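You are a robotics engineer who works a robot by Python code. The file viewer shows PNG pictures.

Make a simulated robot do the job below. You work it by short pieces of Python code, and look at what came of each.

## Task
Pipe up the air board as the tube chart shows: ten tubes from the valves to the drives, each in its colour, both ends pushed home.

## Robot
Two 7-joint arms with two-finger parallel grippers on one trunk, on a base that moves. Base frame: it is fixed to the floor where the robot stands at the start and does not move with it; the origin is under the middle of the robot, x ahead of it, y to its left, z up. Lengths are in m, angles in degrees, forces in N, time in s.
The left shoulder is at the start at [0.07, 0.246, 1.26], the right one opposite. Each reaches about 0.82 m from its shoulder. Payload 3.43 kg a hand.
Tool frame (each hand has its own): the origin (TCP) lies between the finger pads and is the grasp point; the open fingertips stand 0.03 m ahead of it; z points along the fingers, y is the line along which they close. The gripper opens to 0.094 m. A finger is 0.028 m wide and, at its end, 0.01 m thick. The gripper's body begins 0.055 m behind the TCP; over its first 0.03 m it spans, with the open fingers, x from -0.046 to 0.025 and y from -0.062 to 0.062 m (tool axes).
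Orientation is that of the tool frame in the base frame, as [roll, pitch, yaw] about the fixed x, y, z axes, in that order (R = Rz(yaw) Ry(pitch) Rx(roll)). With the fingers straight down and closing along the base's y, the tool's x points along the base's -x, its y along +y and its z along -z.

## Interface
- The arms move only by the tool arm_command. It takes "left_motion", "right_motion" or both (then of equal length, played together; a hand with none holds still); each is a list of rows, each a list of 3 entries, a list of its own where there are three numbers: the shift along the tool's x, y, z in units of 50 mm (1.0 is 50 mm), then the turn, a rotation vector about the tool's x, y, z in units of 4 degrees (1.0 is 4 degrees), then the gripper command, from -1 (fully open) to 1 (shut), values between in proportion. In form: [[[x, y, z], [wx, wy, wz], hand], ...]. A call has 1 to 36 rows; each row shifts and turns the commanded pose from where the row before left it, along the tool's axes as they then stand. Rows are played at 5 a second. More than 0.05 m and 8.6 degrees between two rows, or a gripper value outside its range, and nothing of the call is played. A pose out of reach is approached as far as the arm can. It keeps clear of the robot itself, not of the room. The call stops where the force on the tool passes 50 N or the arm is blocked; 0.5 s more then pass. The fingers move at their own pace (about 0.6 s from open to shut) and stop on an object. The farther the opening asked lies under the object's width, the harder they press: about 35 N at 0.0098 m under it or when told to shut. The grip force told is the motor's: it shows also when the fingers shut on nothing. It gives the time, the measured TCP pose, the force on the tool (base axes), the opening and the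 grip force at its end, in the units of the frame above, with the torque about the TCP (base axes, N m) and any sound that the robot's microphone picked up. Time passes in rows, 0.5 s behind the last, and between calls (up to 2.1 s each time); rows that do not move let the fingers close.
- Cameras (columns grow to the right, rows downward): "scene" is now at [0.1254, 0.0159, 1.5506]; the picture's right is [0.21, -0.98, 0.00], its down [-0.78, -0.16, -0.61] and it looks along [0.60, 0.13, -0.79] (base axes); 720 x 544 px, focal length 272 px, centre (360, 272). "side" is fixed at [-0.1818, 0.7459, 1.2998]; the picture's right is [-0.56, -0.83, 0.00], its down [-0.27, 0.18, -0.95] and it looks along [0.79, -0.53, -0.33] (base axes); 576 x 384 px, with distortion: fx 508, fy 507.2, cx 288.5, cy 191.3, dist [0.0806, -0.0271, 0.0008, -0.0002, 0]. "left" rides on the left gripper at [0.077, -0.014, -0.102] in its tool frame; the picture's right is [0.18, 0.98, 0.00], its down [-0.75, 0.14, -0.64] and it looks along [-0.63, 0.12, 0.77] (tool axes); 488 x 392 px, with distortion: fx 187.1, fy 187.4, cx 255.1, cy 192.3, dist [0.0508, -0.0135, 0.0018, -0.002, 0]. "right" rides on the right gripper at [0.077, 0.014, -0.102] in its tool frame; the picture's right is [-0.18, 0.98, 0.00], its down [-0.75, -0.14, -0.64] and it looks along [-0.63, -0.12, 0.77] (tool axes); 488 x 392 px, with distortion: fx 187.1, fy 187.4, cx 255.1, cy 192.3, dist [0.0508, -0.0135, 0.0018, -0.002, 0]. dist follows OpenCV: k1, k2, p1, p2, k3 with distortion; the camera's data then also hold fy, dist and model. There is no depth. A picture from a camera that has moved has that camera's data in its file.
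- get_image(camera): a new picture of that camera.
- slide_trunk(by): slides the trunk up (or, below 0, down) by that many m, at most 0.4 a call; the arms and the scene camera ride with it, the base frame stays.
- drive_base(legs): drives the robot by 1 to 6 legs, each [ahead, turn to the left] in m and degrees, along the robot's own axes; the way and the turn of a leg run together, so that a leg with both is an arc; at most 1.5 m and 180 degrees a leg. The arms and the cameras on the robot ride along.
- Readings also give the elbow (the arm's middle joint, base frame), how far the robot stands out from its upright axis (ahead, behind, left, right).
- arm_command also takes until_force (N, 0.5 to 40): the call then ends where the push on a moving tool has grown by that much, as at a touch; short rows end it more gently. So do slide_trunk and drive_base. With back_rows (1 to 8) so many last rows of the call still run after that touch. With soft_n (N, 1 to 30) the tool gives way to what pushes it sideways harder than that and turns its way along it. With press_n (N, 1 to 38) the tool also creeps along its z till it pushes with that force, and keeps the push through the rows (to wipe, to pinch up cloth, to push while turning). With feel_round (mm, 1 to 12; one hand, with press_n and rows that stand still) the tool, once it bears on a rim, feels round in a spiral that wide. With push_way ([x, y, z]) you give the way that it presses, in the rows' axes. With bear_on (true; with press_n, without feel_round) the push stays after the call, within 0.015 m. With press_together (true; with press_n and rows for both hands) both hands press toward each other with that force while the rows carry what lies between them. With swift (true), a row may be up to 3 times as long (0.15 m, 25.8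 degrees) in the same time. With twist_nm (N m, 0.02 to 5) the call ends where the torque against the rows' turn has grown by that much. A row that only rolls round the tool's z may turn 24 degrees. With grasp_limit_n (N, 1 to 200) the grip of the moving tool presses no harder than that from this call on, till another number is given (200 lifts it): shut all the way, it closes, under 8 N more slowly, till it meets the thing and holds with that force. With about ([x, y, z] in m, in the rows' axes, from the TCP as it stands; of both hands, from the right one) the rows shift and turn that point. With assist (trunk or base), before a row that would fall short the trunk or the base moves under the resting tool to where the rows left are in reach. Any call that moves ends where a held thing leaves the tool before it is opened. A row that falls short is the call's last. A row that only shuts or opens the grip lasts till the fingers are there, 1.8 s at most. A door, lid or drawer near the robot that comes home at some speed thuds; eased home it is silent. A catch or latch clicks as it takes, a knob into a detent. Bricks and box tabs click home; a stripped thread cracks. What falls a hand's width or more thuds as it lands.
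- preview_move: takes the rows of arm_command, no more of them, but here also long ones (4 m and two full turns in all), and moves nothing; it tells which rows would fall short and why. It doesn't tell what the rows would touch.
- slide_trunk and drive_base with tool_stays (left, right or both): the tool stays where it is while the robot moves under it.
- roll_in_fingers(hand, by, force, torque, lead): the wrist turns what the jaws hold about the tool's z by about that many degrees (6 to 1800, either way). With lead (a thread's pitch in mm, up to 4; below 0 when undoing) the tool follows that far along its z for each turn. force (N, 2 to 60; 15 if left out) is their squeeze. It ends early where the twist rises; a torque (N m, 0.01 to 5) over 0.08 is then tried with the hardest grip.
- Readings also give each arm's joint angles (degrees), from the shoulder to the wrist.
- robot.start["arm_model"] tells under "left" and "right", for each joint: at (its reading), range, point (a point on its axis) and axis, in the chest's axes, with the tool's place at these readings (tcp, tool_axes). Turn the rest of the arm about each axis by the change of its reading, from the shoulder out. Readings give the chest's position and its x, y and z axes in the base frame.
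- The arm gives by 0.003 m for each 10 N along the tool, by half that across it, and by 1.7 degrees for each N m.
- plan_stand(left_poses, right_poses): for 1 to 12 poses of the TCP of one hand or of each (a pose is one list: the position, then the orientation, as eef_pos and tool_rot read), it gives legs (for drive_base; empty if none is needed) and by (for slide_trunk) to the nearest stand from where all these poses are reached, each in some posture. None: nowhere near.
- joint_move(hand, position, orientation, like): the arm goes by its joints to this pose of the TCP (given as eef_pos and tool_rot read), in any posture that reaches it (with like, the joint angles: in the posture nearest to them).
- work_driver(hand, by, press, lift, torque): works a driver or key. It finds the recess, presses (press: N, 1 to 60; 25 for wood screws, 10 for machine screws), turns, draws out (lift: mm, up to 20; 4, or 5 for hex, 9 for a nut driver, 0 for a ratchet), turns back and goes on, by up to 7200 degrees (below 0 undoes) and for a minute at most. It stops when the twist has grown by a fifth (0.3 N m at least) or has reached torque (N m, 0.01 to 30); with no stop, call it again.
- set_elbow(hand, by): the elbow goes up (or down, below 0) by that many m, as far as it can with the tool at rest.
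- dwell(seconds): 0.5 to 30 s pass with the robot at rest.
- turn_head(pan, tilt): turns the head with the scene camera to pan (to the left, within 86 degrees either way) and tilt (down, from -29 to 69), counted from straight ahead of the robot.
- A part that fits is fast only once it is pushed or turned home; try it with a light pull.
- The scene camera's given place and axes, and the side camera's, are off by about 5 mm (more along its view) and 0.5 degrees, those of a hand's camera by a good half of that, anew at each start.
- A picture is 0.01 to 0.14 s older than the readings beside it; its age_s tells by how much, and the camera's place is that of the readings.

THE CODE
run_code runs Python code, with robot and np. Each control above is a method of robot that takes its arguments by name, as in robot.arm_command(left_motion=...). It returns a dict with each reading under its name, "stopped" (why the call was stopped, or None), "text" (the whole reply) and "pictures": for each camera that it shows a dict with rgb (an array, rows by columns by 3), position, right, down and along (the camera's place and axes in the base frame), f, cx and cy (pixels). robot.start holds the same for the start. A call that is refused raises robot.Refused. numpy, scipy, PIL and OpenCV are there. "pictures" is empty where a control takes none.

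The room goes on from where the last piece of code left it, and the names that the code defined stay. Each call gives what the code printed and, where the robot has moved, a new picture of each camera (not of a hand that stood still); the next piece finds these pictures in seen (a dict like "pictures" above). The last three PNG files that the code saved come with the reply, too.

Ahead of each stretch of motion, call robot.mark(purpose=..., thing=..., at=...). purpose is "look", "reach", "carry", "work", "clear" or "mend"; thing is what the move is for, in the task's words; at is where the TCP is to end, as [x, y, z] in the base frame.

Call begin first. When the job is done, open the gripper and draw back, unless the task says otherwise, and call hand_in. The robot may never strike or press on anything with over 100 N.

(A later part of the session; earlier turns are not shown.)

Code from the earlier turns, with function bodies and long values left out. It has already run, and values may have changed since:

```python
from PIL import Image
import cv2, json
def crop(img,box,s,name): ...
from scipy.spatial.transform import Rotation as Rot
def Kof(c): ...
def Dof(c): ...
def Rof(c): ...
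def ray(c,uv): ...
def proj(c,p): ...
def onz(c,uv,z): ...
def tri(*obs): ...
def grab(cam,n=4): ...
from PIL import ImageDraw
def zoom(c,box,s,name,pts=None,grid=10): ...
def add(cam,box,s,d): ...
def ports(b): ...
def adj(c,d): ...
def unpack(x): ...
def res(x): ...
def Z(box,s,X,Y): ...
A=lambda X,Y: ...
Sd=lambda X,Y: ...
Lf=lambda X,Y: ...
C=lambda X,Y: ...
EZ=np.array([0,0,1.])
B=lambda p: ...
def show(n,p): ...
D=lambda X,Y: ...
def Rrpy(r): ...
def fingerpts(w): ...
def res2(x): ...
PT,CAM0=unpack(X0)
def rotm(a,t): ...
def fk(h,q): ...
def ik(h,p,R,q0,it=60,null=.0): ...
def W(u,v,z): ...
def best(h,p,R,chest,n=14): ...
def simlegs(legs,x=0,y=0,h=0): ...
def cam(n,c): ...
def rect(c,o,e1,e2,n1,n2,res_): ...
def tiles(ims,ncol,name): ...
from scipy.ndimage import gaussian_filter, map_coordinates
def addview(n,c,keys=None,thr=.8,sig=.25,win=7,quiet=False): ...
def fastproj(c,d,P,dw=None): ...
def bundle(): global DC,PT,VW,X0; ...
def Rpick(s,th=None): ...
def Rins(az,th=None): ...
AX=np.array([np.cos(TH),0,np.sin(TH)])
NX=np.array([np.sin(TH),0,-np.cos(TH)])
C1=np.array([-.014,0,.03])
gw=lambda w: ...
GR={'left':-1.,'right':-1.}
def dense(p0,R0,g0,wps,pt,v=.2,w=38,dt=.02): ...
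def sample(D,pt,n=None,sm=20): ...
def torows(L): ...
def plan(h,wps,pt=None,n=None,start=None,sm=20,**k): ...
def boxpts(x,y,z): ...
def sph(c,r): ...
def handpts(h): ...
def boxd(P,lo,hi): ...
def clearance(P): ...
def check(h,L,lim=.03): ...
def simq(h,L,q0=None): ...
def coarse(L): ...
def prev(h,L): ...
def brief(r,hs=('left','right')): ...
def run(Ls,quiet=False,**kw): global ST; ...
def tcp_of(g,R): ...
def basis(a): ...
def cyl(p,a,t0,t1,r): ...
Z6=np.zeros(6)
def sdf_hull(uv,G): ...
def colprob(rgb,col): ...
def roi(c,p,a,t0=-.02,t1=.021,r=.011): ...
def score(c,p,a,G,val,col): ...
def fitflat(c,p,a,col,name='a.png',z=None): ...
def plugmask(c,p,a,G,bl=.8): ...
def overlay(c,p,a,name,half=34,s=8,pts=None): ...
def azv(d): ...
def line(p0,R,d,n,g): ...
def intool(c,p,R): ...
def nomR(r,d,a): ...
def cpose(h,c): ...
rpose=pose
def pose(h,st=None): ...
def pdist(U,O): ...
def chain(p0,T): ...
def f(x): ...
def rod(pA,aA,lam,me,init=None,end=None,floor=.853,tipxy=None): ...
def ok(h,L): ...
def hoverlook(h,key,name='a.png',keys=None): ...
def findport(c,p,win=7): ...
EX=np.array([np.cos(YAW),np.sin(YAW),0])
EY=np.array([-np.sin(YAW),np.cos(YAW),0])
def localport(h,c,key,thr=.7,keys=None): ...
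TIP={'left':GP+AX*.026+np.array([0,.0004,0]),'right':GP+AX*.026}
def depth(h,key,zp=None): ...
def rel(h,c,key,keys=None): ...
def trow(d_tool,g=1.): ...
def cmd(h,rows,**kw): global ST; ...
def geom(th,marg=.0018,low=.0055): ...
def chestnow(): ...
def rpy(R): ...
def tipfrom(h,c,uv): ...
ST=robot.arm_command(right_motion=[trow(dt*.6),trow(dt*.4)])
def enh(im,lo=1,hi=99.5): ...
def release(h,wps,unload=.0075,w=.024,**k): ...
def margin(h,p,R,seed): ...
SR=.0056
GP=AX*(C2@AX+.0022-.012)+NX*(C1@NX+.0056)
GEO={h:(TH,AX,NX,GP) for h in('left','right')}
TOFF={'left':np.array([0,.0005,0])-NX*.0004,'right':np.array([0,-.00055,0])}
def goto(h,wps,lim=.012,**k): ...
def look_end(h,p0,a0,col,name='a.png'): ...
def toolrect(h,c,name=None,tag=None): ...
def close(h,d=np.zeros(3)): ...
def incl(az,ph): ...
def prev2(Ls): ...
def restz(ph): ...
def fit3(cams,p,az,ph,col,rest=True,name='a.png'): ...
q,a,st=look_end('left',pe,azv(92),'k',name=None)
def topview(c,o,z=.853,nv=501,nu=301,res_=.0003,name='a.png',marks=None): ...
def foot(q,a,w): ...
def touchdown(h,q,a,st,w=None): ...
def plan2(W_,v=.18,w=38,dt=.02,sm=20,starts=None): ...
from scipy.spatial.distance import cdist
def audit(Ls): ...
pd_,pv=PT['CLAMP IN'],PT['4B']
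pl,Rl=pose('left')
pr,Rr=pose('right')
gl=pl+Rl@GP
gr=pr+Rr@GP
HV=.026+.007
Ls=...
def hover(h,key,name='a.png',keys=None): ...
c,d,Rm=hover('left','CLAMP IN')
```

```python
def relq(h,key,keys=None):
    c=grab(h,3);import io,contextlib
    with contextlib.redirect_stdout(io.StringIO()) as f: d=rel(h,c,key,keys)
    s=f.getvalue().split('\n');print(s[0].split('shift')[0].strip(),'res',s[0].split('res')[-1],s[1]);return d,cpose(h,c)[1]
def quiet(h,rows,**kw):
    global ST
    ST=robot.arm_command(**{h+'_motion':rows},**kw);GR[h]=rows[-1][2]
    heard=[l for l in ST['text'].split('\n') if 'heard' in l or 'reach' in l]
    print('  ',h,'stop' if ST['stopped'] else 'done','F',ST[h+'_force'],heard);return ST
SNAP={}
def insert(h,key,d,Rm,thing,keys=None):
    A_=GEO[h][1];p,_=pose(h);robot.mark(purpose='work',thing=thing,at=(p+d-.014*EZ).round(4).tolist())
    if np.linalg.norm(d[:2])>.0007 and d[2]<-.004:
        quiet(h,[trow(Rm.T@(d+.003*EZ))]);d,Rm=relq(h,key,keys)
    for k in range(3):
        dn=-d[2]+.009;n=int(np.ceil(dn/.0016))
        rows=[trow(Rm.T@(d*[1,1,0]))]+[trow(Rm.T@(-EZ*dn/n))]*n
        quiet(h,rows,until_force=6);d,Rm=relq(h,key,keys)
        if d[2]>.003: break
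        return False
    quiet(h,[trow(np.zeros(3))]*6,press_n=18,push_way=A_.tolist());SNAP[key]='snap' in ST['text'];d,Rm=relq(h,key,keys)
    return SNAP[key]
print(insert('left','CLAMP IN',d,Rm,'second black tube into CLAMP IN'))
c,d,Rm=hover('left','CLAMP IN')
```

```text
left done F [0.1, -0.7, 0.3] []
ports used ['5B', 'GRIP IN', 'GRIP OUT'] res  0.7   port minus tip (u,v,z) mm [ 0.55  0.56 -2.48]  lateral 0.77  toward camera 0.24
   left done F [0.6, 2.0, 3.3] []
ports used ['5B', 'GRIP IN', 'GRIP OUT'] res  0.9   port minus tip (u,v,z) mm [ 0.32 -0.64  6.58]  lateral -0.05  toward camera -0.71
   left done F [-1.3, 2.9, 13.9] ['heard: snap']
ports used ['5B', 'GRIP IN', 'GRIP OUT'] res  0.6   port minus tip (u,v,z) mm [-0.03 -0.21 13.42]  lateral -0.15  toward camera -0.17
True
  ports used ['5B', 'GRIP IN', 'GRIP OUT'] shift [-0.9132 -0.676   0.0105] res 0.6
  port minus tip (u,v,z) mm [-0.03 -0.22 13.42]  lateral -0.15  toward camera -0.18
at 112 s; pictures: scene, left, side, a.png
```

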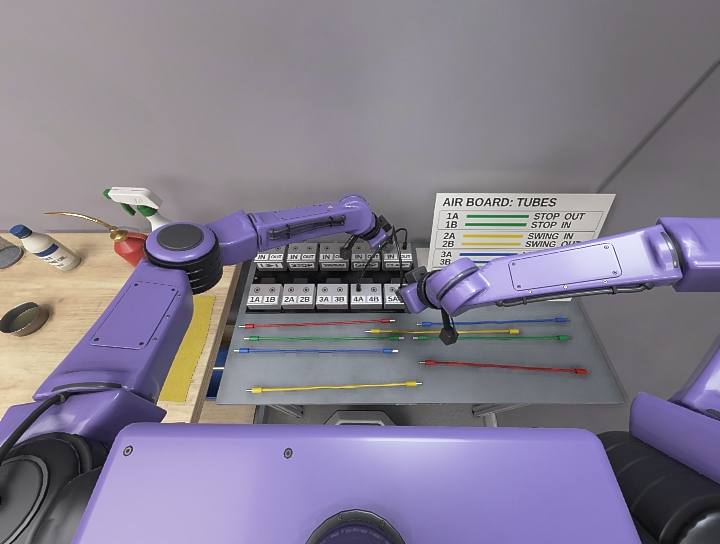

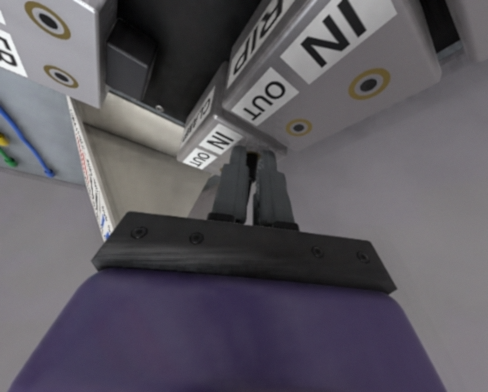

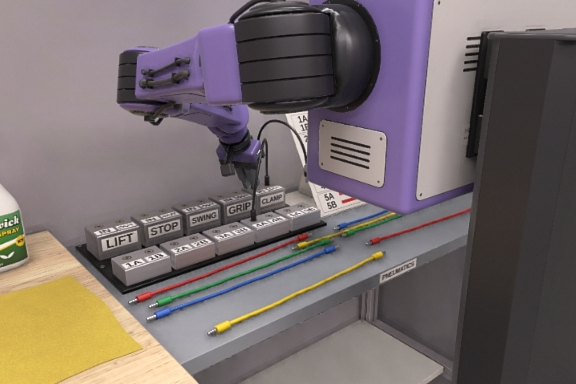

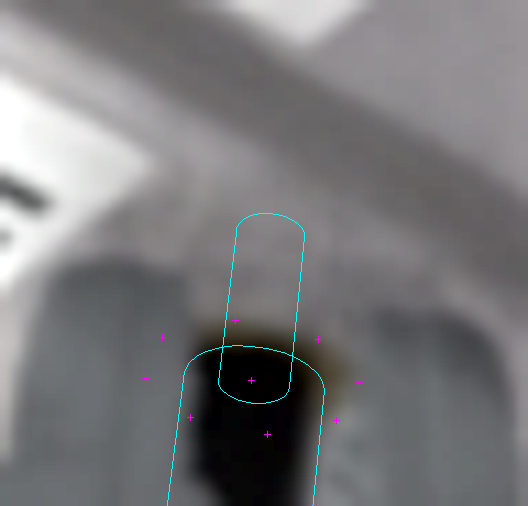

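```python
def letgo(h,thing,unload=.007,w=.022):
    p,Rm=pose(h);robot.mark(purpose='clear',thing=thing,at=(p-Rm[:,2]*.04).round(3).tolist())
    return [trow(-AX*unload,1.),trow(np.zeros(3),gw(w))],(p,Rm)
def run_after(pre,h,Ls):
    global ST
    rows={k:torows(L) for k,L in Ls.items()}
    for k in rows: rows[k]=(pre if k==h else [trow(np.zeros(3),GR[k])]*len(pre))+rows[k]
    n=len(rows[h])
    for i in range(0,n,36):
        ST=robot.arm_command(**{k+'_motion':r[i:i+36] for k,r in rows.items()})
        for k in rows: GR[k]=rows[k][min(i+35,n-1)][2]
        if ST['stopped']: break
    brief(ST,list(Ls))
pre,(p,Rm)=letgo('left','second black tube in CLAMP IN');GR['left']=gw(.022);g=p+Rm@GP
Ri=Rins(200)
Ls=plan2({'left':[(g-Rm[:,2]*.03+EY*.005,Rm,None,.1),(W(.84,.19,1.0),Rins(115)),(W(.70,.37,1.0),Rins(100,np.radians(80))),(W(.64,.38,.98),Rins(95,np.radians(95))),(W(.62,.38,.98),Rins(95,np.radians(100)))],
 'right':[None,None,(pv+W(-.012,-.008,.075),Ri),(pv+EZ*.05,Ri,1.,.1),(pv+EZ*HV,Ri,1.,.05)]})
if audit(Ls):
    run_after(pre,'left',Ls);c,d,Rm=hover('right','4B')
```

```text
rows 18 {'left': {'wall': (0.021, 0)}, 'right': {}}
 hand gap 0.102 1 span [0.21 0.19 0.2  0.2  0.24 0.27 0.28]
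  every row is in reach
  | left joints allow a turn about the tool's z of: [200.0, -240.0]
  | right joints allow a turn about the tool's z of: [80.0, -200.0]
left t 116.5 tcp [0.6224 0.3809 1.0133] F [-0.6, 0.1, 0.1] w 0.0219 0.0 q [109.8, 57.1, 59.4, 130.5, -62.3, -99.8, 17.6] chest z 1.2548
right t 116.5 tcp [0.7088 0.1171 0.9459] F [0.3, -0.6, -0.7] w 0.0107 34.6 q [104.6, 25.2, 50.3, 117.4, -116.1, -56.7, 106.6] chest z 1.2548
  ports used ['3A', '3B', '5A', '5B'] shift [0.7658 1.6155 0.3333] res 0.5
  port minus tip (u,v,z) mm [-0.91  2.16 -6.8 ]  lateral 2.34  toward camera 0.1
at 116 s; pictures: scene, right, left, side, a.png
```

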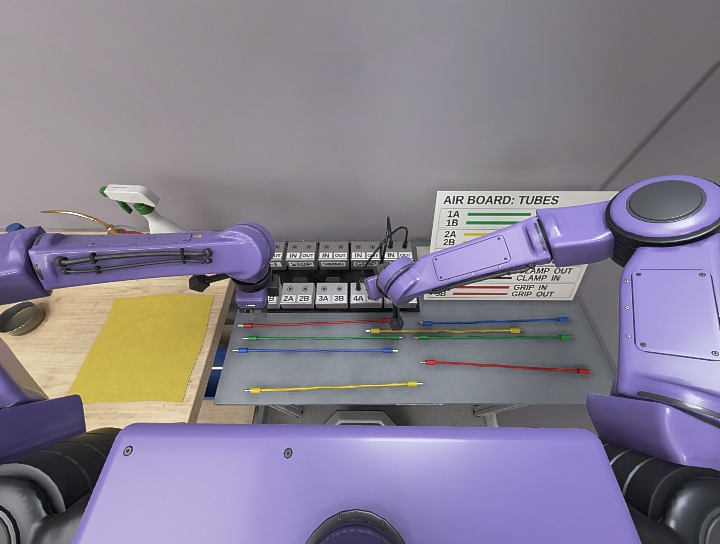

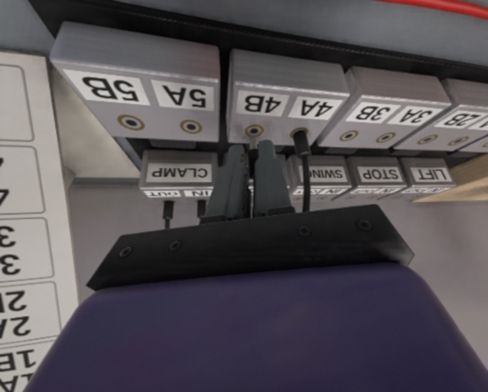

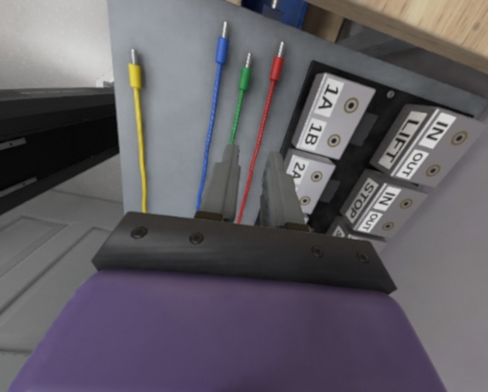

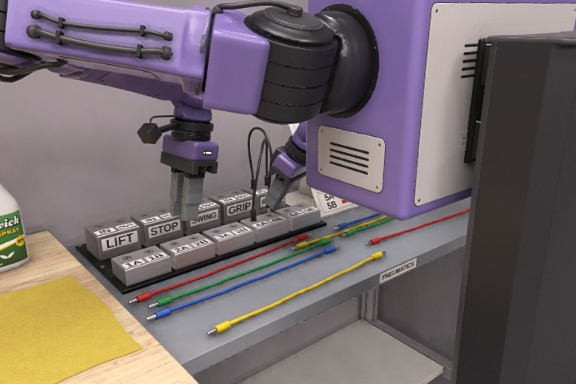

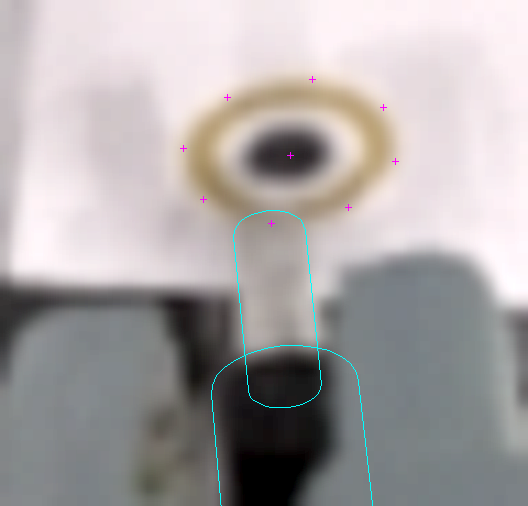

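```python
BIAS={'left':np.zeros(3),'right':np.zeros(3)}
def blobbias(h,c,key,keys=None):
    import io,contextlib
    cc=cam(h,c)
    with contextlib.redirect_stdout(io.StringIO()): pq=localport(h,c,key,thr=.9,keys=keys)
    o=pq.copy()
    for it in range(3):
        m=rect(cc,o,EX,EY,51,51,.0002).astype(float).mean(-1);y_,x_=np.mgrid[-25:26,-25:26]*.0002;r_=np.hypot(x_,y_)
        lo=np.percentile(m[r_<.003],10);hi=np.median(m[(r_>.0042)&(r_<.005)]);w=np.clip((lo+.6*(hi-lo)-m)/(.3*(hi-lo)),0,1)*(r_<.0046)
        o=o+EX*(w*x_).sum()/w.sum()+EY*(w*y_).sum()/w.sum()
    b=o-pq;r=pq-cc['position'];r/=np.linalg.norm(r);b-=r*(b@r);print('  blob bias mm',B(b)*1e3)
    BIAS[h]=b if np.linalg.norm(b)<.0012 else np.zeros(3)
def rel(h,c,key,keys=None):
    pq=localport(h,c,key,thr=.9,keys=keys)+BIAS[h];p,Rm=cpose(h,c);t=p+Rm@TIP[h];l=-(Rm[:,2])*[1,1,0];l/=np.linalg.norm(l)
    d=pq-t;print('  port minus tip (u,v,z) mm',(B(d)*1e3).round(2),' lateral',round(d@Rm[:,1]*1e3,2),' toward camera',round(d@l*1e3,2));return d
def insert(h,key,d,Rm,thing,keys=None):
    A_=GEO[h][1];p,_=pose(h);robot.mark(purpose='work',thing=thing,at=(p+d-.014*EZ).round(4).tolist())
    if np.linalg.norm(d[:2])>.0007 and d[2]<-.004:
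        quiet(h,[trow(Rm.T@(d+.003*EZ))]);d,Rm=relq(h,key,keys)
    dn=-d[2]+.009;n=int(np.ceil(dn/.0016))
    up=-EZ*min(0,-d[2]-.001)
    quiet(h,[trow(Rm.T@(d*[1,1,0]+up))]+[trow(Rm.T@((-EZ*dn-up)/n))]*n,until_force=6);d,Rm=relq(h,key,keys)
    if d[2]<.003: return False
    quiet(h,[trow(np.zeros(3))]*7,press_n=20,push_way=A_.tolist());SNAP[key]='snap' in ST['text'];d,Rm=relq(h,key,keys)
    return SNAP[key]
blobbias('right',c,'4B');d=rel('right',c,'4B')
print(insert('right','4B',d,Rm,'second black tube into valve 4B'))
c,d,Rm=hover('right','4B')
```

```text
blob bias mm [ 0.1011 -0.3044  0.0233]
  ports used ['3A', '3B', '5A', '5B'] shift [0.7658 1.6155 0.3333] res 0.5
  port minus tip (u,v,z) mm [-0.81  1.86 -6.78]  lateral 2.02  toward camera 0.11
   right done F [-0.7, -1.7, 1.5] []
ports used ['3A', '3B', '5A', '5B'] res  0.3   port minus tip (u,v,z) mm [ 0.28 -0.37 -0.88]  lateral -0.44  toward camera -0.13
   right stop F [-1.5, -0.4, -1.6] []
ports used ['3A', '3B', '5A', '5B'] res  0.4   port minus tip (u,v,z) mm [1.06 0.21 0.43]  lateral -0.18  toward camera -1.07
False
  ports used ['3A', '3B', '5A', '5B'] shift [1.3397 1.0605 0.6827] res 0.3
  port minus tip (u,v,z) mm [1.06 0.21 0.43]  lateral -0.18  toward camera -1.07
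at 119 s; pictures: scene, right, side, a.png
```

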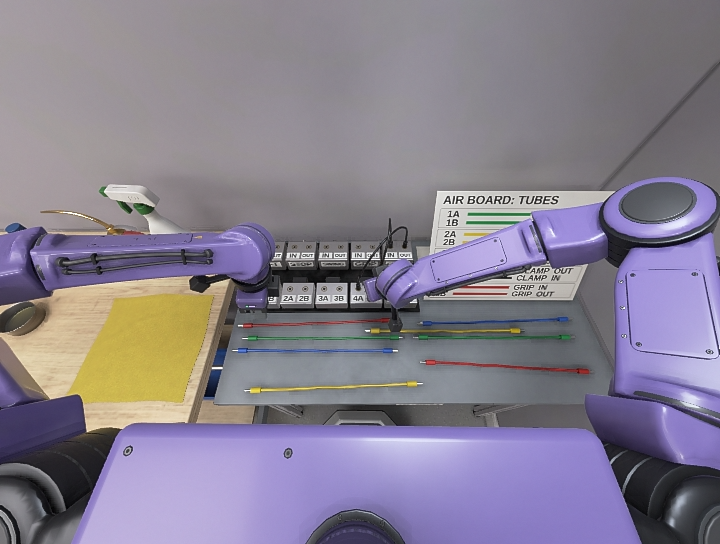

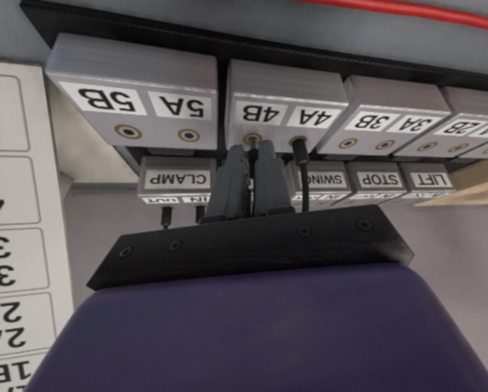

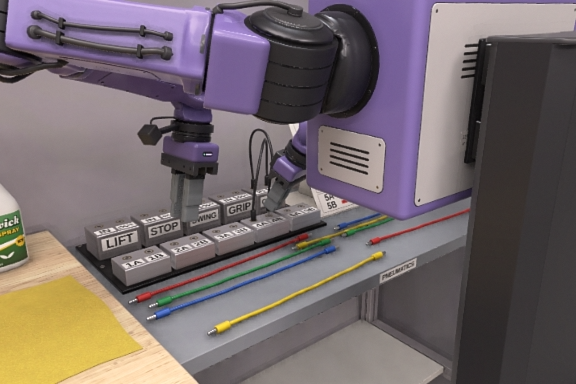

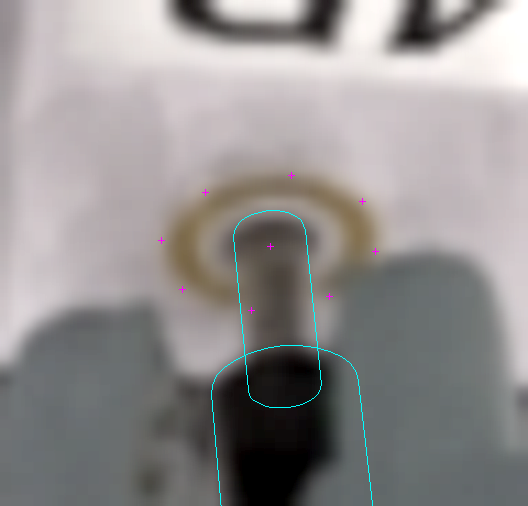

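```python
SD=cam('side',grab('side',10));c=grab('right',8);p,Rm=cpose('right',c)
enh(zoom(SD,(245,195,290,228),20,None,pts=proj(SD,np.array([PT['4B']+.006*EZ,PT['4A']+.006*EZ,PT['5A']])))).save('a.png')
enh(zoom(c,(236,126,268,160),22,None,grid=5)).save('b.png')
print(ST['text'])
```

```text
clock: 118.5
left_eef_pos: [0.5796, 0.4419, 1.0122]
left_tool_rot: [-179.8, -10.4, 100.7]
left_force: [0.2, -1.1, 1.2]
left_wrist_torque: [0.04, -0.02, 0.01]
left_gripper_width: 0.0219
left_finger_force: 0.0
left_joint angles: [109.5, 57.0, 59.2, 130.4, -62.7, -99.5, 17.5]
left_elbow: [0.4285, 0.6875, 1.2994]
right_eef_pos: [0.6913, 0.1908, 0.9395]
right_tool_rot: [179.9, 29.9, -153.9]
right_force: [-1.5, -0.4, -1.6]
right_wrist_torque: [-0.04, 0.06, 0.0]
right_gripper_width: 0.0107
right_finger_force: 35.1
right_joint angles: [103.7, 24.5, 50.0, 116.7, -116.7, -56.6, 107.2]
right_elbow: [0.5972, -0.1206, 1.3038]
right joints allow a turn about the tool's z of: [80.0, -190.0]
trunk travel left (down, up): [-0.835, 0.005]
robot x, y, heading: [0.2292, 0.1909, 4.9]
stands out: [0.493, 0.272, 0.548, 0.419]
chest position: [0.2278, 0.1928, 1.2547]
chest axes: [[0.9962, 0.0866, 0.0], [-0.0866, 0.9962, 0.0], [0.0, 0.0, 1.0]]
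head pan, tilt: [0.1, 58.0]
stopped in row 5 (right hand): the force on the tool changed by as much as was asked; the commanded pose now lies on the row's line, as far along as the tool got
at 119 s; pictures: a.png, b.png
```

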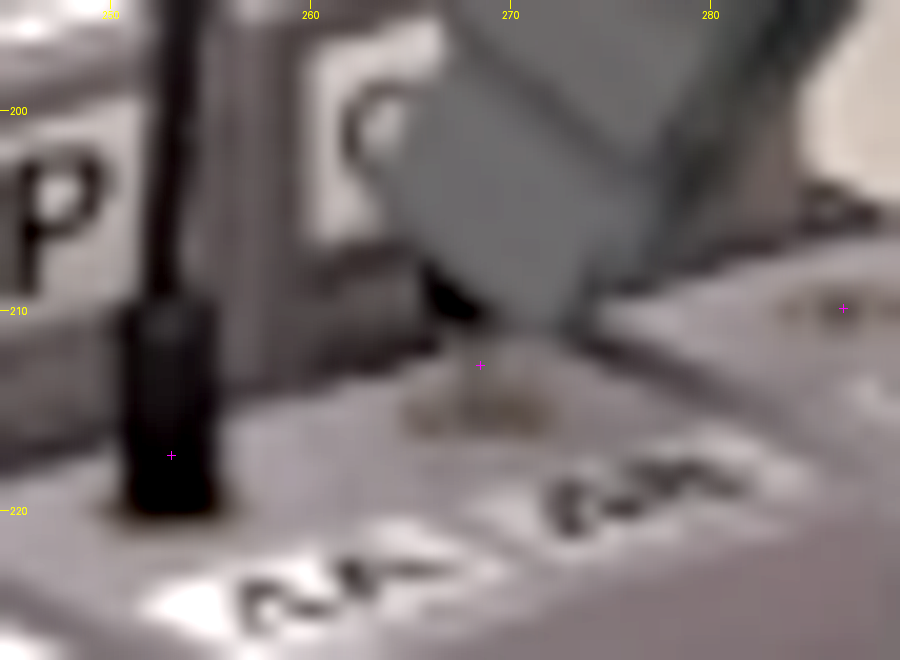

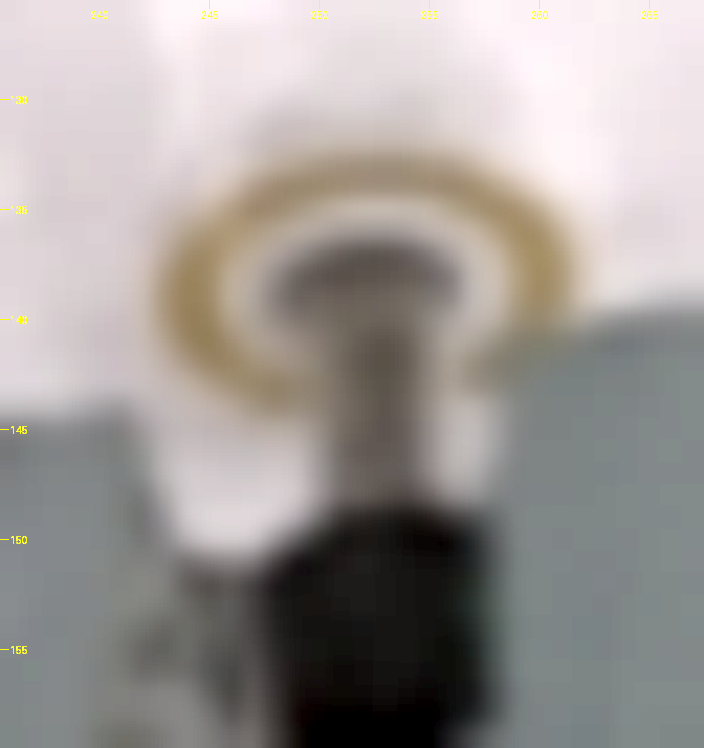

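```python
def insert(h,key,d,Rm,thing,keys=None,tries=2):
    A_=GEO[h][1];p,_=pose(h);robot.mark(purpose='work',thing=thing,at=(p+d-.014*EZ).round(4).tolist())
    if np.linalg.norm(d[:2])>.0007 and d[2]<-.0045:
        m=Rm.T@(d+.0035*EZ);quiet(h,[trow(m*.5),trow(m*.35),trow(m*.15)]);d,Rm=relq(h,key,keys)
    for k in range(tries):
        dn=-d[2]+.010;n=int(np.ceil(dn/.0015));up=EZ*max(0,d[2]+.0005)
        quiet(h,[trow(Rm.T@(d*[1,1,0]+up))]+[trow(Rm.T@((-EZ*dn-up)/n))]*n,until_force=9);d,Rm=relq(h,key,keys)
        if d[2]>.003: break
    else: return False
    quiet(h,[trow(np.zeros(3))]*7,press_n=20,push_way=A_.tolist());SNAP[key]='snap' in ST['text'];d,Rm=relq(h,key,keys)
    return SNAP[key]
print(insert('right','4B',d*[.9,.9,1],Rm,'second black tube into valve 4B',tries=1))
c,d,Rm=hover('right','4B')
```

```text
right done F [-2.7, -0.9, 5.6] []
ports used ['3A', '3B', '5A', '5B'] res  0.3   port minus tip (u,v,z) mm [-0.37 -0.42  6.45]  lateral -0.26  toward camera 0.49
   right done F [-3.8, -3.7, 16.6] ['heard: snap']
ports used ['3A', '3B', '5A', '5B'] res  0.5   port minus tip (u,v,z) mm [-0.13 -0.38 12.95]  lateral -0.33  toward camera 0.25
True
  ports used ['3A', '3B', '5A', '5B'] shift [0.5636 0.3449 0.3736] res 0.5
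  port minus tip (u,v,z) mm [-0.13 -0.38 12.95]  lateral -0.33  toward camera 0.25
at 122 s; pictures: scene, right, side, a.png
```

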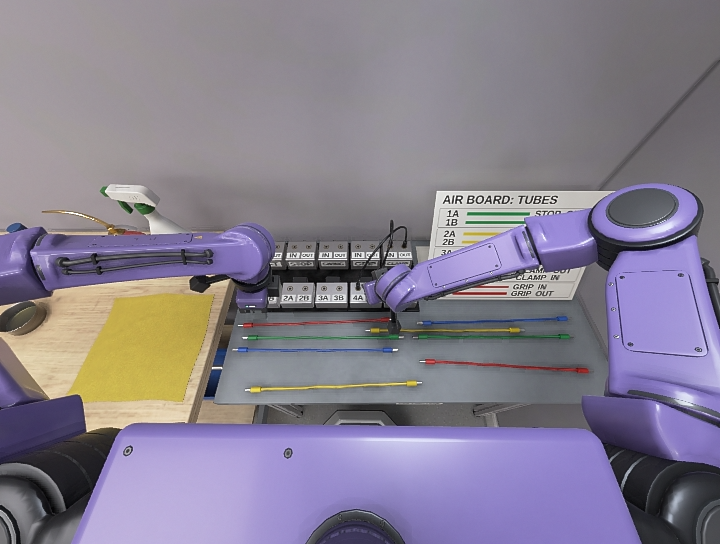

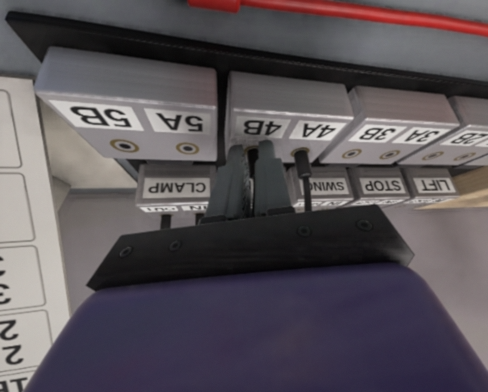

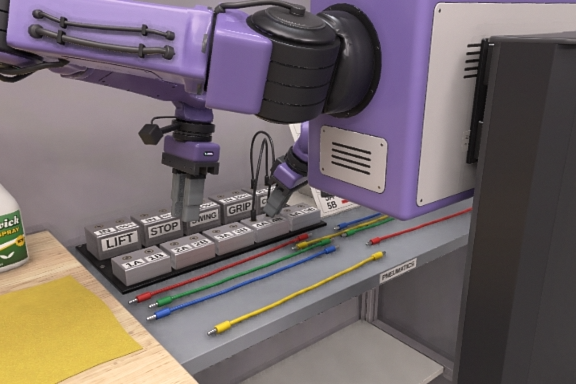

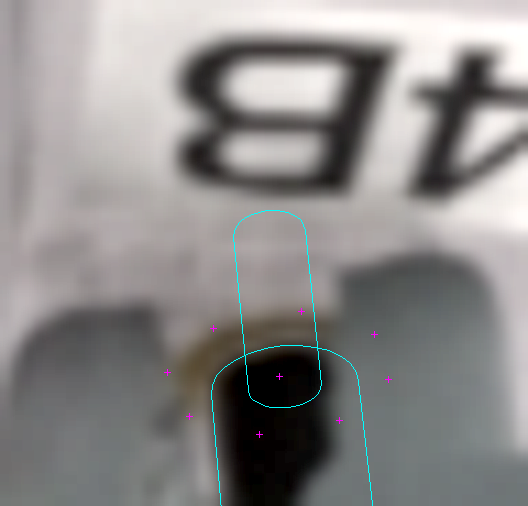

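```python
quiet('right',[trow(np.zeros(3))]*5,press_n=28,push_way=AX.tolist());c,d,Rm=hover('right','4B')
```

```text
right done F [-3.3, -4.8, 26.2] []
  ports used ['3B', '5A', '5B'] shift [ 0.8088  0.6438 -1.2556] res 0.4
  port minus tip (u,v,z) mm [-0.7  -0.47 14.56]  lateral -0.24  toward camera 0.82
at 123 s; pictures: scene, side, a.png
```

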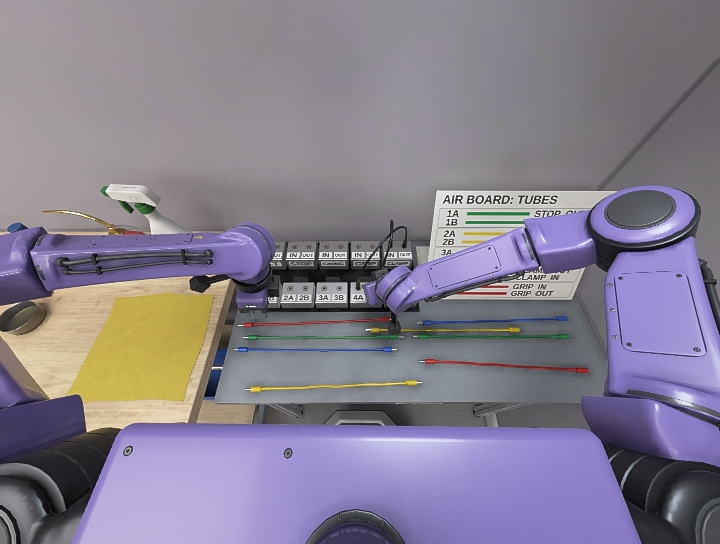

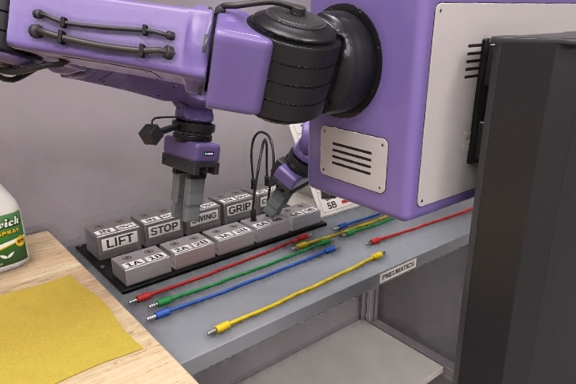

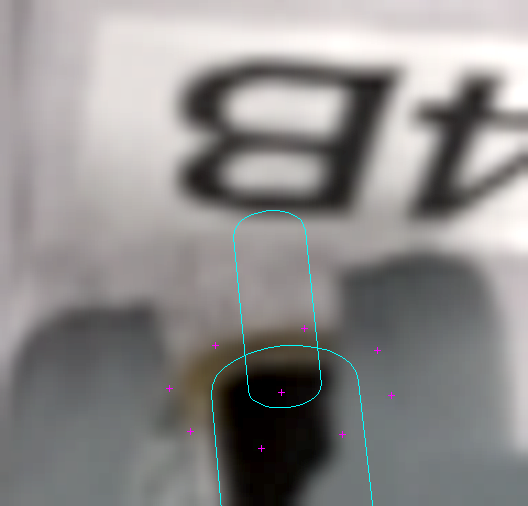

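```python
SC=cam('scene',grab('scene',4));pe,ae=fitflat(SC,PT['r2R'],azv(266),'r',name=None,z=.856);print(B(PT['r2R']))
pre,(p,Rm)=letgo('right','second black tube in valve 4B',unload=.009);GR['right']=gw(.022);g=p+Rm@GP
pe=PT['r2R']*[1,1,0]+.856*EZ;R=Rpick(azv(267))
Ls=plan2({'right':[(g-Rm[:,2]*.035,Rm,None,.1),(W(.64,-.02,.98),Rins(225,np.radians(85))),(pe+W(.03,.05,.07),Rpick(azv(262),np.radians(45))),(pe+.022*EZ,R,gw(.024),.1)]})
if audit(Ls):
    robot.mark(purpose='reach',thing='red tube on the right, right end',at=tcp_of(pe,R))
    run_after(pre,'right',Ls);q,a,st=look_end('right',pe,azv(267),'r')
```

```text
fit [ 0.5135 -0.3773  0.856 ] az -94.1 misfit 0.015
[ 0.5141 -0.3793  0.8565]
rows 22 {'right': {}}
  every row is in reach
  | right joints allow a turn about the tool's z of: [150.0, -200.0]
right t 129.6 tcp [ 0.5141 -0.3532  0.9051] F [-0.1, 0.2, 0.2] w 0.0242 0.0 q [116.0, 55.8, 1.2, 122.6, -100.7, -106.4, 27.3] chest z 1.2594
fit [ 0.5152 -0.378   0.856 ] az -94.2 misfit 0.042
  along 0.9 lat -2.1 n -27.5 yaw 0.8
at 130 s; pictures: scene, right, side, a.png
```

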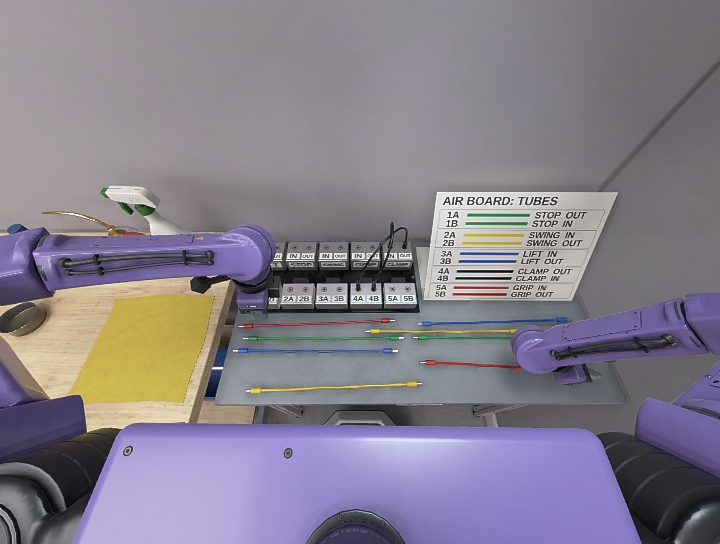

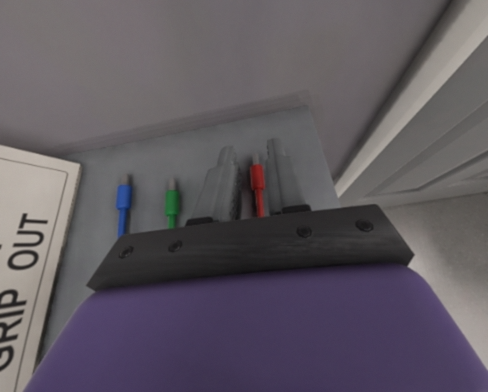

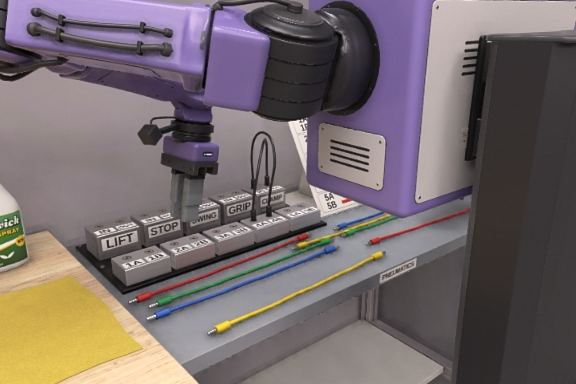

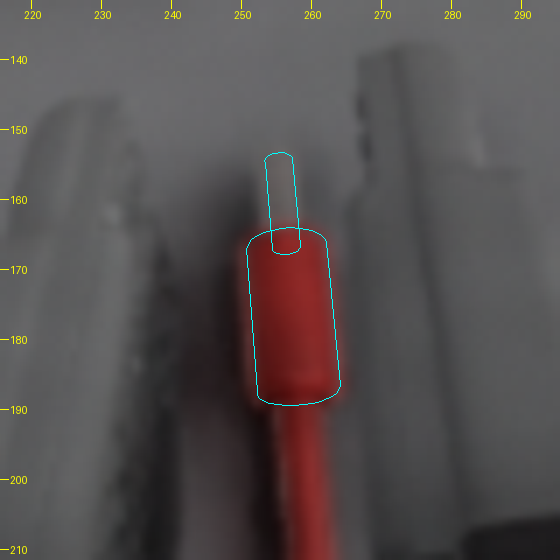

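```python
def faceedge(h,c,col):
    cc=cam(h,c);p,Rm=cpose(h,c);m=rect(cc,p+Rm@(GP+TOFF[h]),Rm@AX,-Rm[:,1],601,31,.0001).astype(float)
    v=(colprob(m,col) if col!='k' else -m.mean(-1)).mean(0);hi=np.median(v[370:410]);lo=np.median(v[490:530]);i=400+np.argmax(v[400:]<(hi+lo)/2)
    return (i-447)*.0001
def pick(h,q,a,st,col,w=None,name='a.png'):
    touchdown(h,q,a,st,w)
    c=grab(h,3);cc=cam(h,c);p,Rm=cpose(h,c);m0=toolrect(h,c)
    q2,a2=fitflat(cc,q,a,col,name=None,z=(p+Rm@GP)[2]);e=Rm.T@(q2-p)-GP-TOFF[h]
    print('  along',round(e@AX*1e3,1),'lat',round(e[1]*1e3,1),'yaw',round(np.degrees(np.arcsin(a2@Rm[:,1])),1))
    if abs(e@AX)>.004 or abs(e[1])>.004 or (p+Rm@C1)[2]>.8525: Image.fromarray(m0).save(name);print('NOT CLOSED');return False
    d=np.zeros(3)
    if not -.0008<e@AX<.0018: d=AX*(e@AX-.0005)+NX*.0002
    if not close(h,d): return False
    c=grab(h,3);tiles([m0,toolrect(h,c)],1,name);f=faceedge(h,c,col);print('  face',round(f*1e3,2))
    TIP[h]=GP+AX*(.0255+f)+TOFF[h];return True
TOFF['right']=np.array([0,-.0004,0])
print(pick('right',q,a,st,'r'))
```

```text
touched corner z 0.8496 0.8504 F [-0.1, -0.3, 0.0] q [108.7, 54.2, 5.2, 118.6, -101.4, -104.3, 30.0] []
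fit [ 0.5144 -0.3795  0.8552] az -93.8 misfit 0.08
  along -0.0 lat -1.5 yaw -0.6
  | right joints allow a turn about the tool's z of: [150.0, -200.0]
right t 133.6 tcp [ 0.5139 -0.3548  0.8774] F [0.6, -0.3, 0.7] w 0.011 35.3 q [108.6, 54.2, 5.2, 118.6, -101.4, -104.3, 30.0] chest z 1.2535
  face 1.2
True
at 134 s; pictures: scene, right, side, a.png
```

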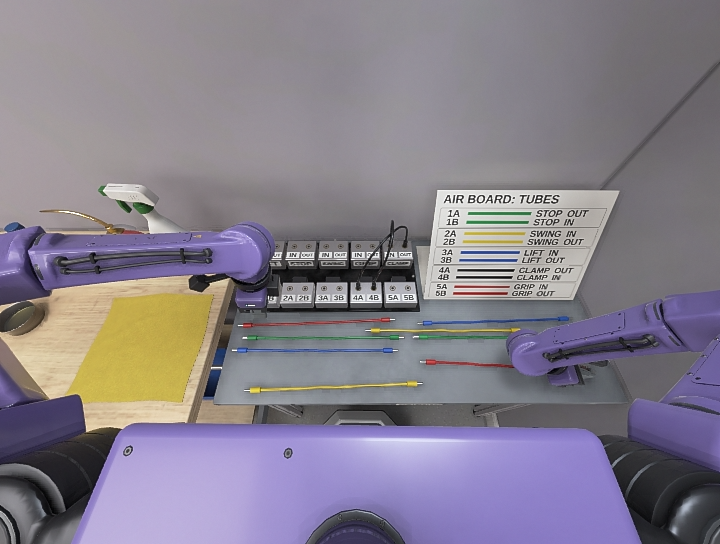

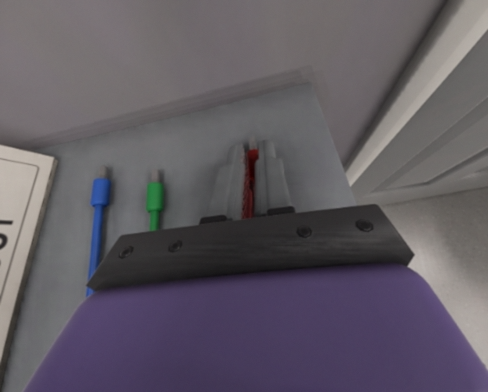

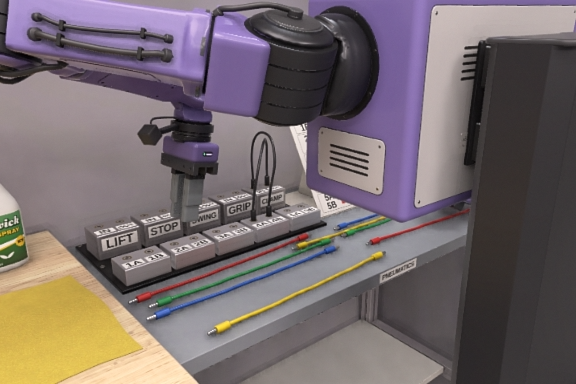

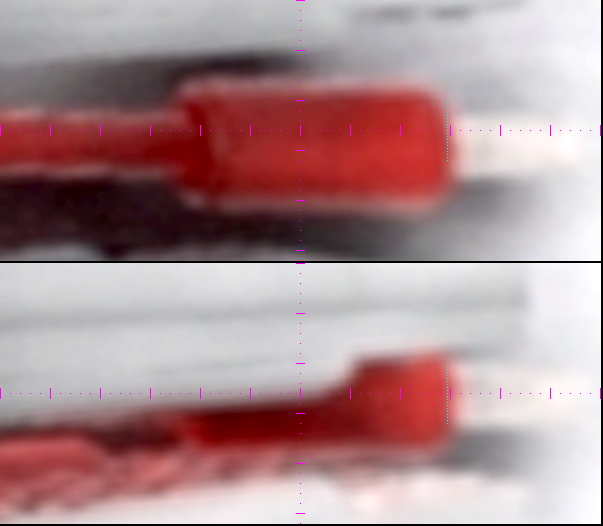

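```python
p,Rm=pose('right');g=p+Rm@GP
Ls=plan2({'right':[(g+.012*EZ+.012*EY,Rm,1.,.08),(W(.535,-.30,.876),Rpick(incl(271,14)),1.,.12),(W(.542,-.19,.880),Rpick(incl(273,28)),1.,.12)]})
robot.mark(purpose='carry',thing='red tube, slide it into reach of the left hand',at=tcp_of(W(.52,-.005,.882),Rpick(incl(270,50))))
if audit(Ls): run(Ls)
def findend(col,guess,az,rad=.06,cams=('scene',)):
    c=cam(cams[0],grab(cams[0],3));n=int(2*rad/.001)+1;o=np.array([guess[0],guess[1],.857])
    m=colprob(rect(c,o,EX,EY,n,n,.001),col).astype(np.float32);best_=(-9,)
    y_,x_=np.mgrid[-22:23,-22:23]
    for t in np.arange(az-30,az+31,6):
        s_=x_*np.cos(np.radians(t))+y_*np.sin(np.radians(t));l_=-x_*np.sin(np.radians(t))+y_*np.cos(np.radians(t))
        T_=gaussian_filter((((abs(l_)<6)&(s_>-10)&(s_<12))|((abs(l_)<3)&(s_<0))).astype(np.float32),1.2)
        s=cv2.matchTemplate(m,T_,cv2.TM_CCOEFF);j,i=np.unravel_index(s.argmax(),s.shape)
        if s.max()>best_[0]: best_=(s.max(),t,o+EX*(i+22-n//2)*.001+EY*(j+22-n//2)*.001)
    return fitflat(c,best_[2],azv(best_[1]),col,name='a.png',z=.857)
q,a=findend('r',W(.535,.17,0),90)
```

```text
rows 11 {'right': {'table': (0.016, 0)}}
  every row is in reach
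  | right joints allow a turn about the tool's z of: [150.0, -190.0]
right t 136.3 tcp [ 0.5427 -0.1791  0.911 ] F [-0.2, 0.0, 0.1] w 0.011 34.9 q [117.6, 53.2, 19.7, 136.7, -94.3, -93.1, 20.4] chest z 1.2533
  err mm [ 1.3363 -0.9264  0.1784] deg [ 0.09 -0.07  0.22]
fit [0.5424 0.1711 0.857 ] az 86.5 misfit 0.035
at 136 s; pictures: scene, right, side, a.png
```

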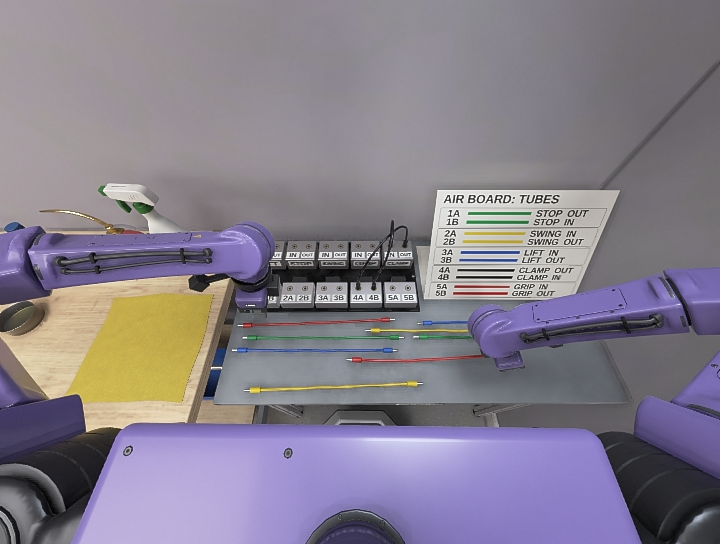

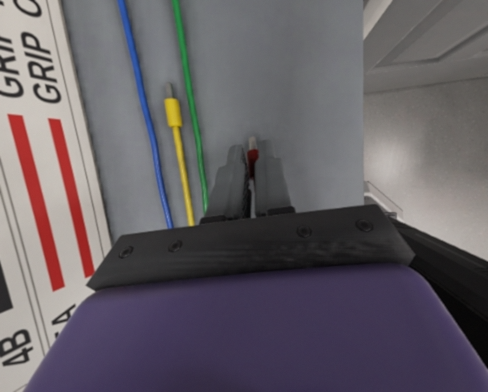

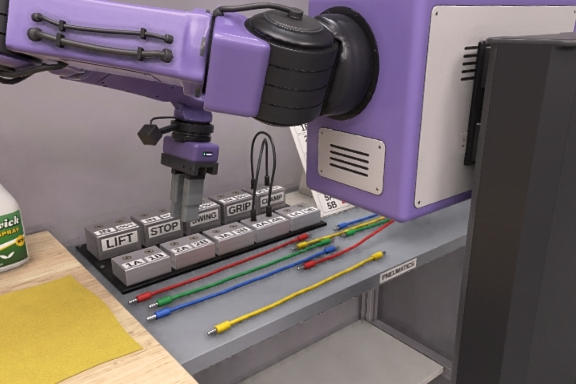

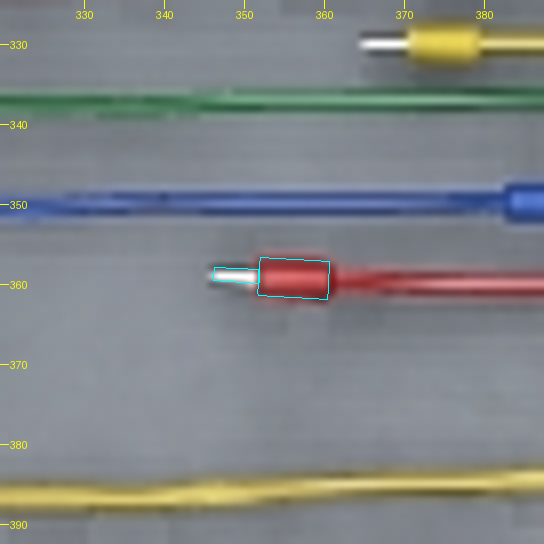

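```python
Ls=plan2({'right':[(W(.527,-.09,.880),Rpick(incl(273,30)),1.,.12),(W(.523,-.008,.881),Rpick(incl(272,34)),1.,.12),(W(.523,-.010,.882),Rpick(incl(271,52)),1.,.12)],
 'left':[(W(.59,.38,.97),Rpick(EY,np.radians(-2)),gw(.024)),(W(.55,.37,.955),Rpick(EY,np.radians(18))),(W(.53,.355,.93),Rpick(EY,np.radians(36)))]})
if audit(Ls): run(Ls)
q,a=findend('r',W(.53,.34,0),90)
SD=cam('side',grab('side',3));LC=cam('left',grab('left',3));q3,a3=fit3([SD,LC],q,90,3,'r',name='b.png')
```

```text
rows 13 {'right': {}, 'left': {}}
 hand gap 0.099 13 span [0.58 0.54 0.47 0.4  0.37]
  every row is in reach
  | left joints allow a turn about the tool's z of: [250.0, -150.0]
  | right joints allow a turn about the tool's z of: [140.0, -200.0]
right t 140.1 tcp [ 0.5198 -0.01    0.9149] F [-0.8, 0.0, -0.7] w 0.011 35.3 q [102.1, 42.9, 43.6, 139.0, -91.4, -79.2, 29.5] chest z 1.2605
left t 140.1 tcp [0.5287 0.3446 0.9623] F [-0.1, 0.4, 0.0] w 0.0241 0.0 q [104.1, 22.6, 50.2, 131.8, -56.8, -110.2, 51.9] chest z 1.2605
  err mm [-1.8271  2.3876  0.511 ] deg [-0.13 -0.21  0.2 ]
  err mm [-0.1962  1.3889  2.3546] deg [ 0.06 -0.08 -0.03]
fit [0.5365 0.2837 0.857 ] az 87.9 misfit 0.209
fit3 [0.5246 0.3008 0.857 ] az 80.1 pitch 4.7 misfit 1.872
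at 140 s; pictures: scene, right, left, side, a.png, b.png
```

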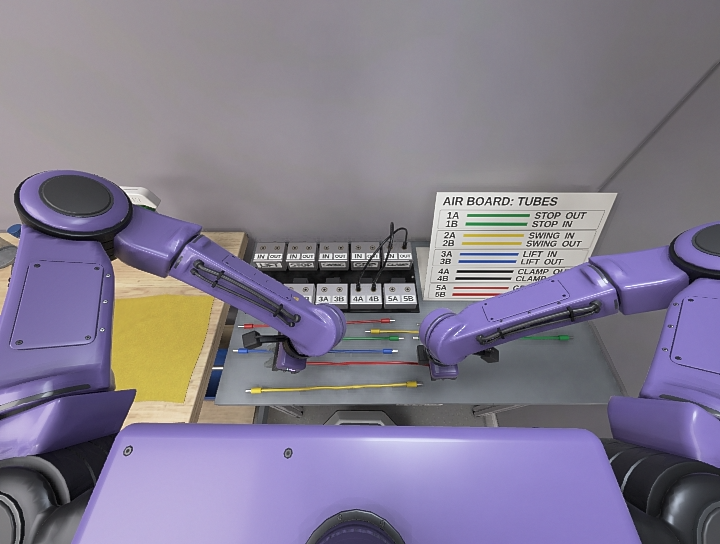

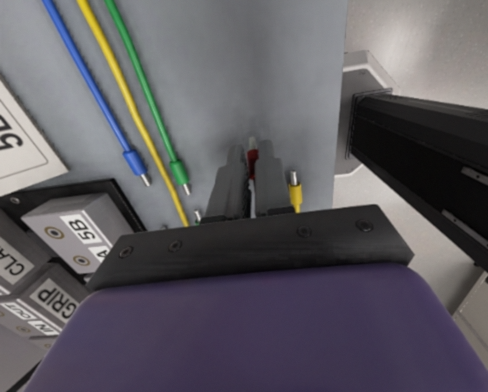

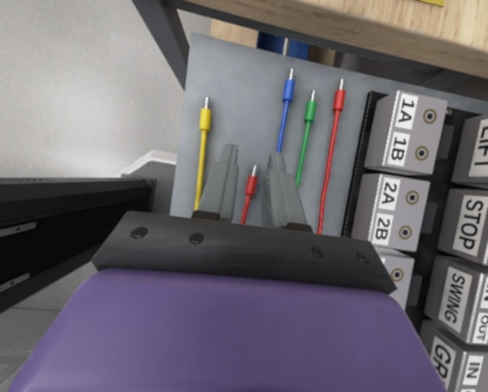

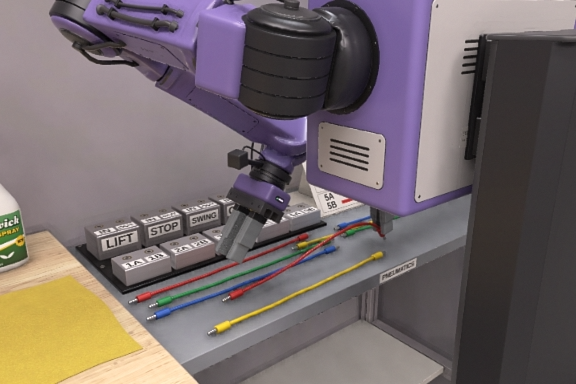

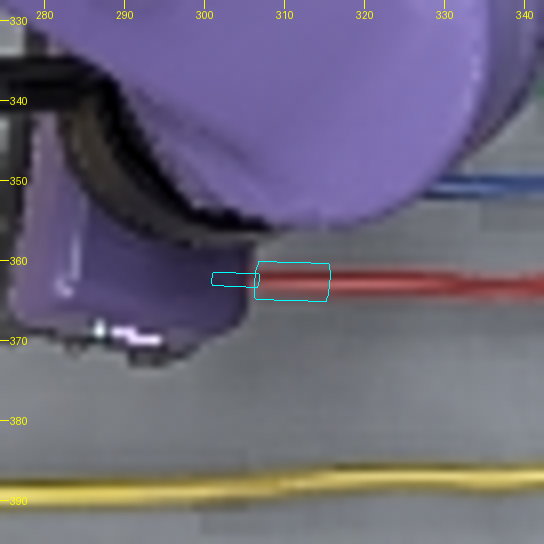

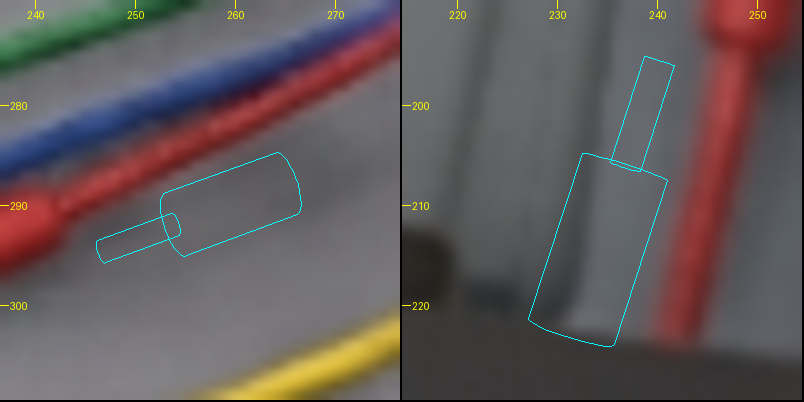

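```python
q,a=findend('r',W(.535,.335,0),88,rad=.045,cams=('left',))
q3,a3=fit3([SD,LC],q,87,3,'r',name='b.png')
R=Rpick(a)
Ls=plan2({'left':[(q*[1,1,0]+.874*EZ,R,gw(.021),.1)]})
robot.mark(purpose='reach',thing='red tube, left end',at=tcp_of(q,R))
if audit(Ls):
    run(Ls);q,a,st=look_end('left',q,a,'r',name=None)
    SD=cam('side',grab('side',3));LC=cam('left',grab('left',3));q3,a3=fit3([SD,LC],q,87,3,'r',name='c.png')
    topview(SD,q,marks=foot(q,a,.021),name='a.png')
```

```text
fit [0.5397 0.3407 0.857 ] az 85.6 misfit 0.038
fit3 [0.5396 0.3396 0.8579] az 84.3 pitch 9.6 misfit 0.088
rows 6 {'left': {}}
  every row is in reach
  | left joints allow a turn about the tool's z of: [260.0, -80.0]
left t 141.9 tcp [0.5358 0.3189 0.8966] F [0.4, -0.9, 0.1] w 0.0217 0.2 q [92.6, -7.8, 39.1, 105.6, -41.8, -120.2, 57.1] chest z 1.2593
  err mm [-0.615   0.6845 -0.0197] deg [ 0.1   0.11 -0.13]
fit [0.5384 0.3407 0.856 ] az 85.8 misfit 0.044
  along -1.0 lat -0.7 n -18.0 yaw -0.4
fit3 [0.5382 0.3397 0.8568] az 85.7 pitch 3.6 misfit 0.166
at 142 s; pictures: scene, left, side, b.png, c.png, a.png
```

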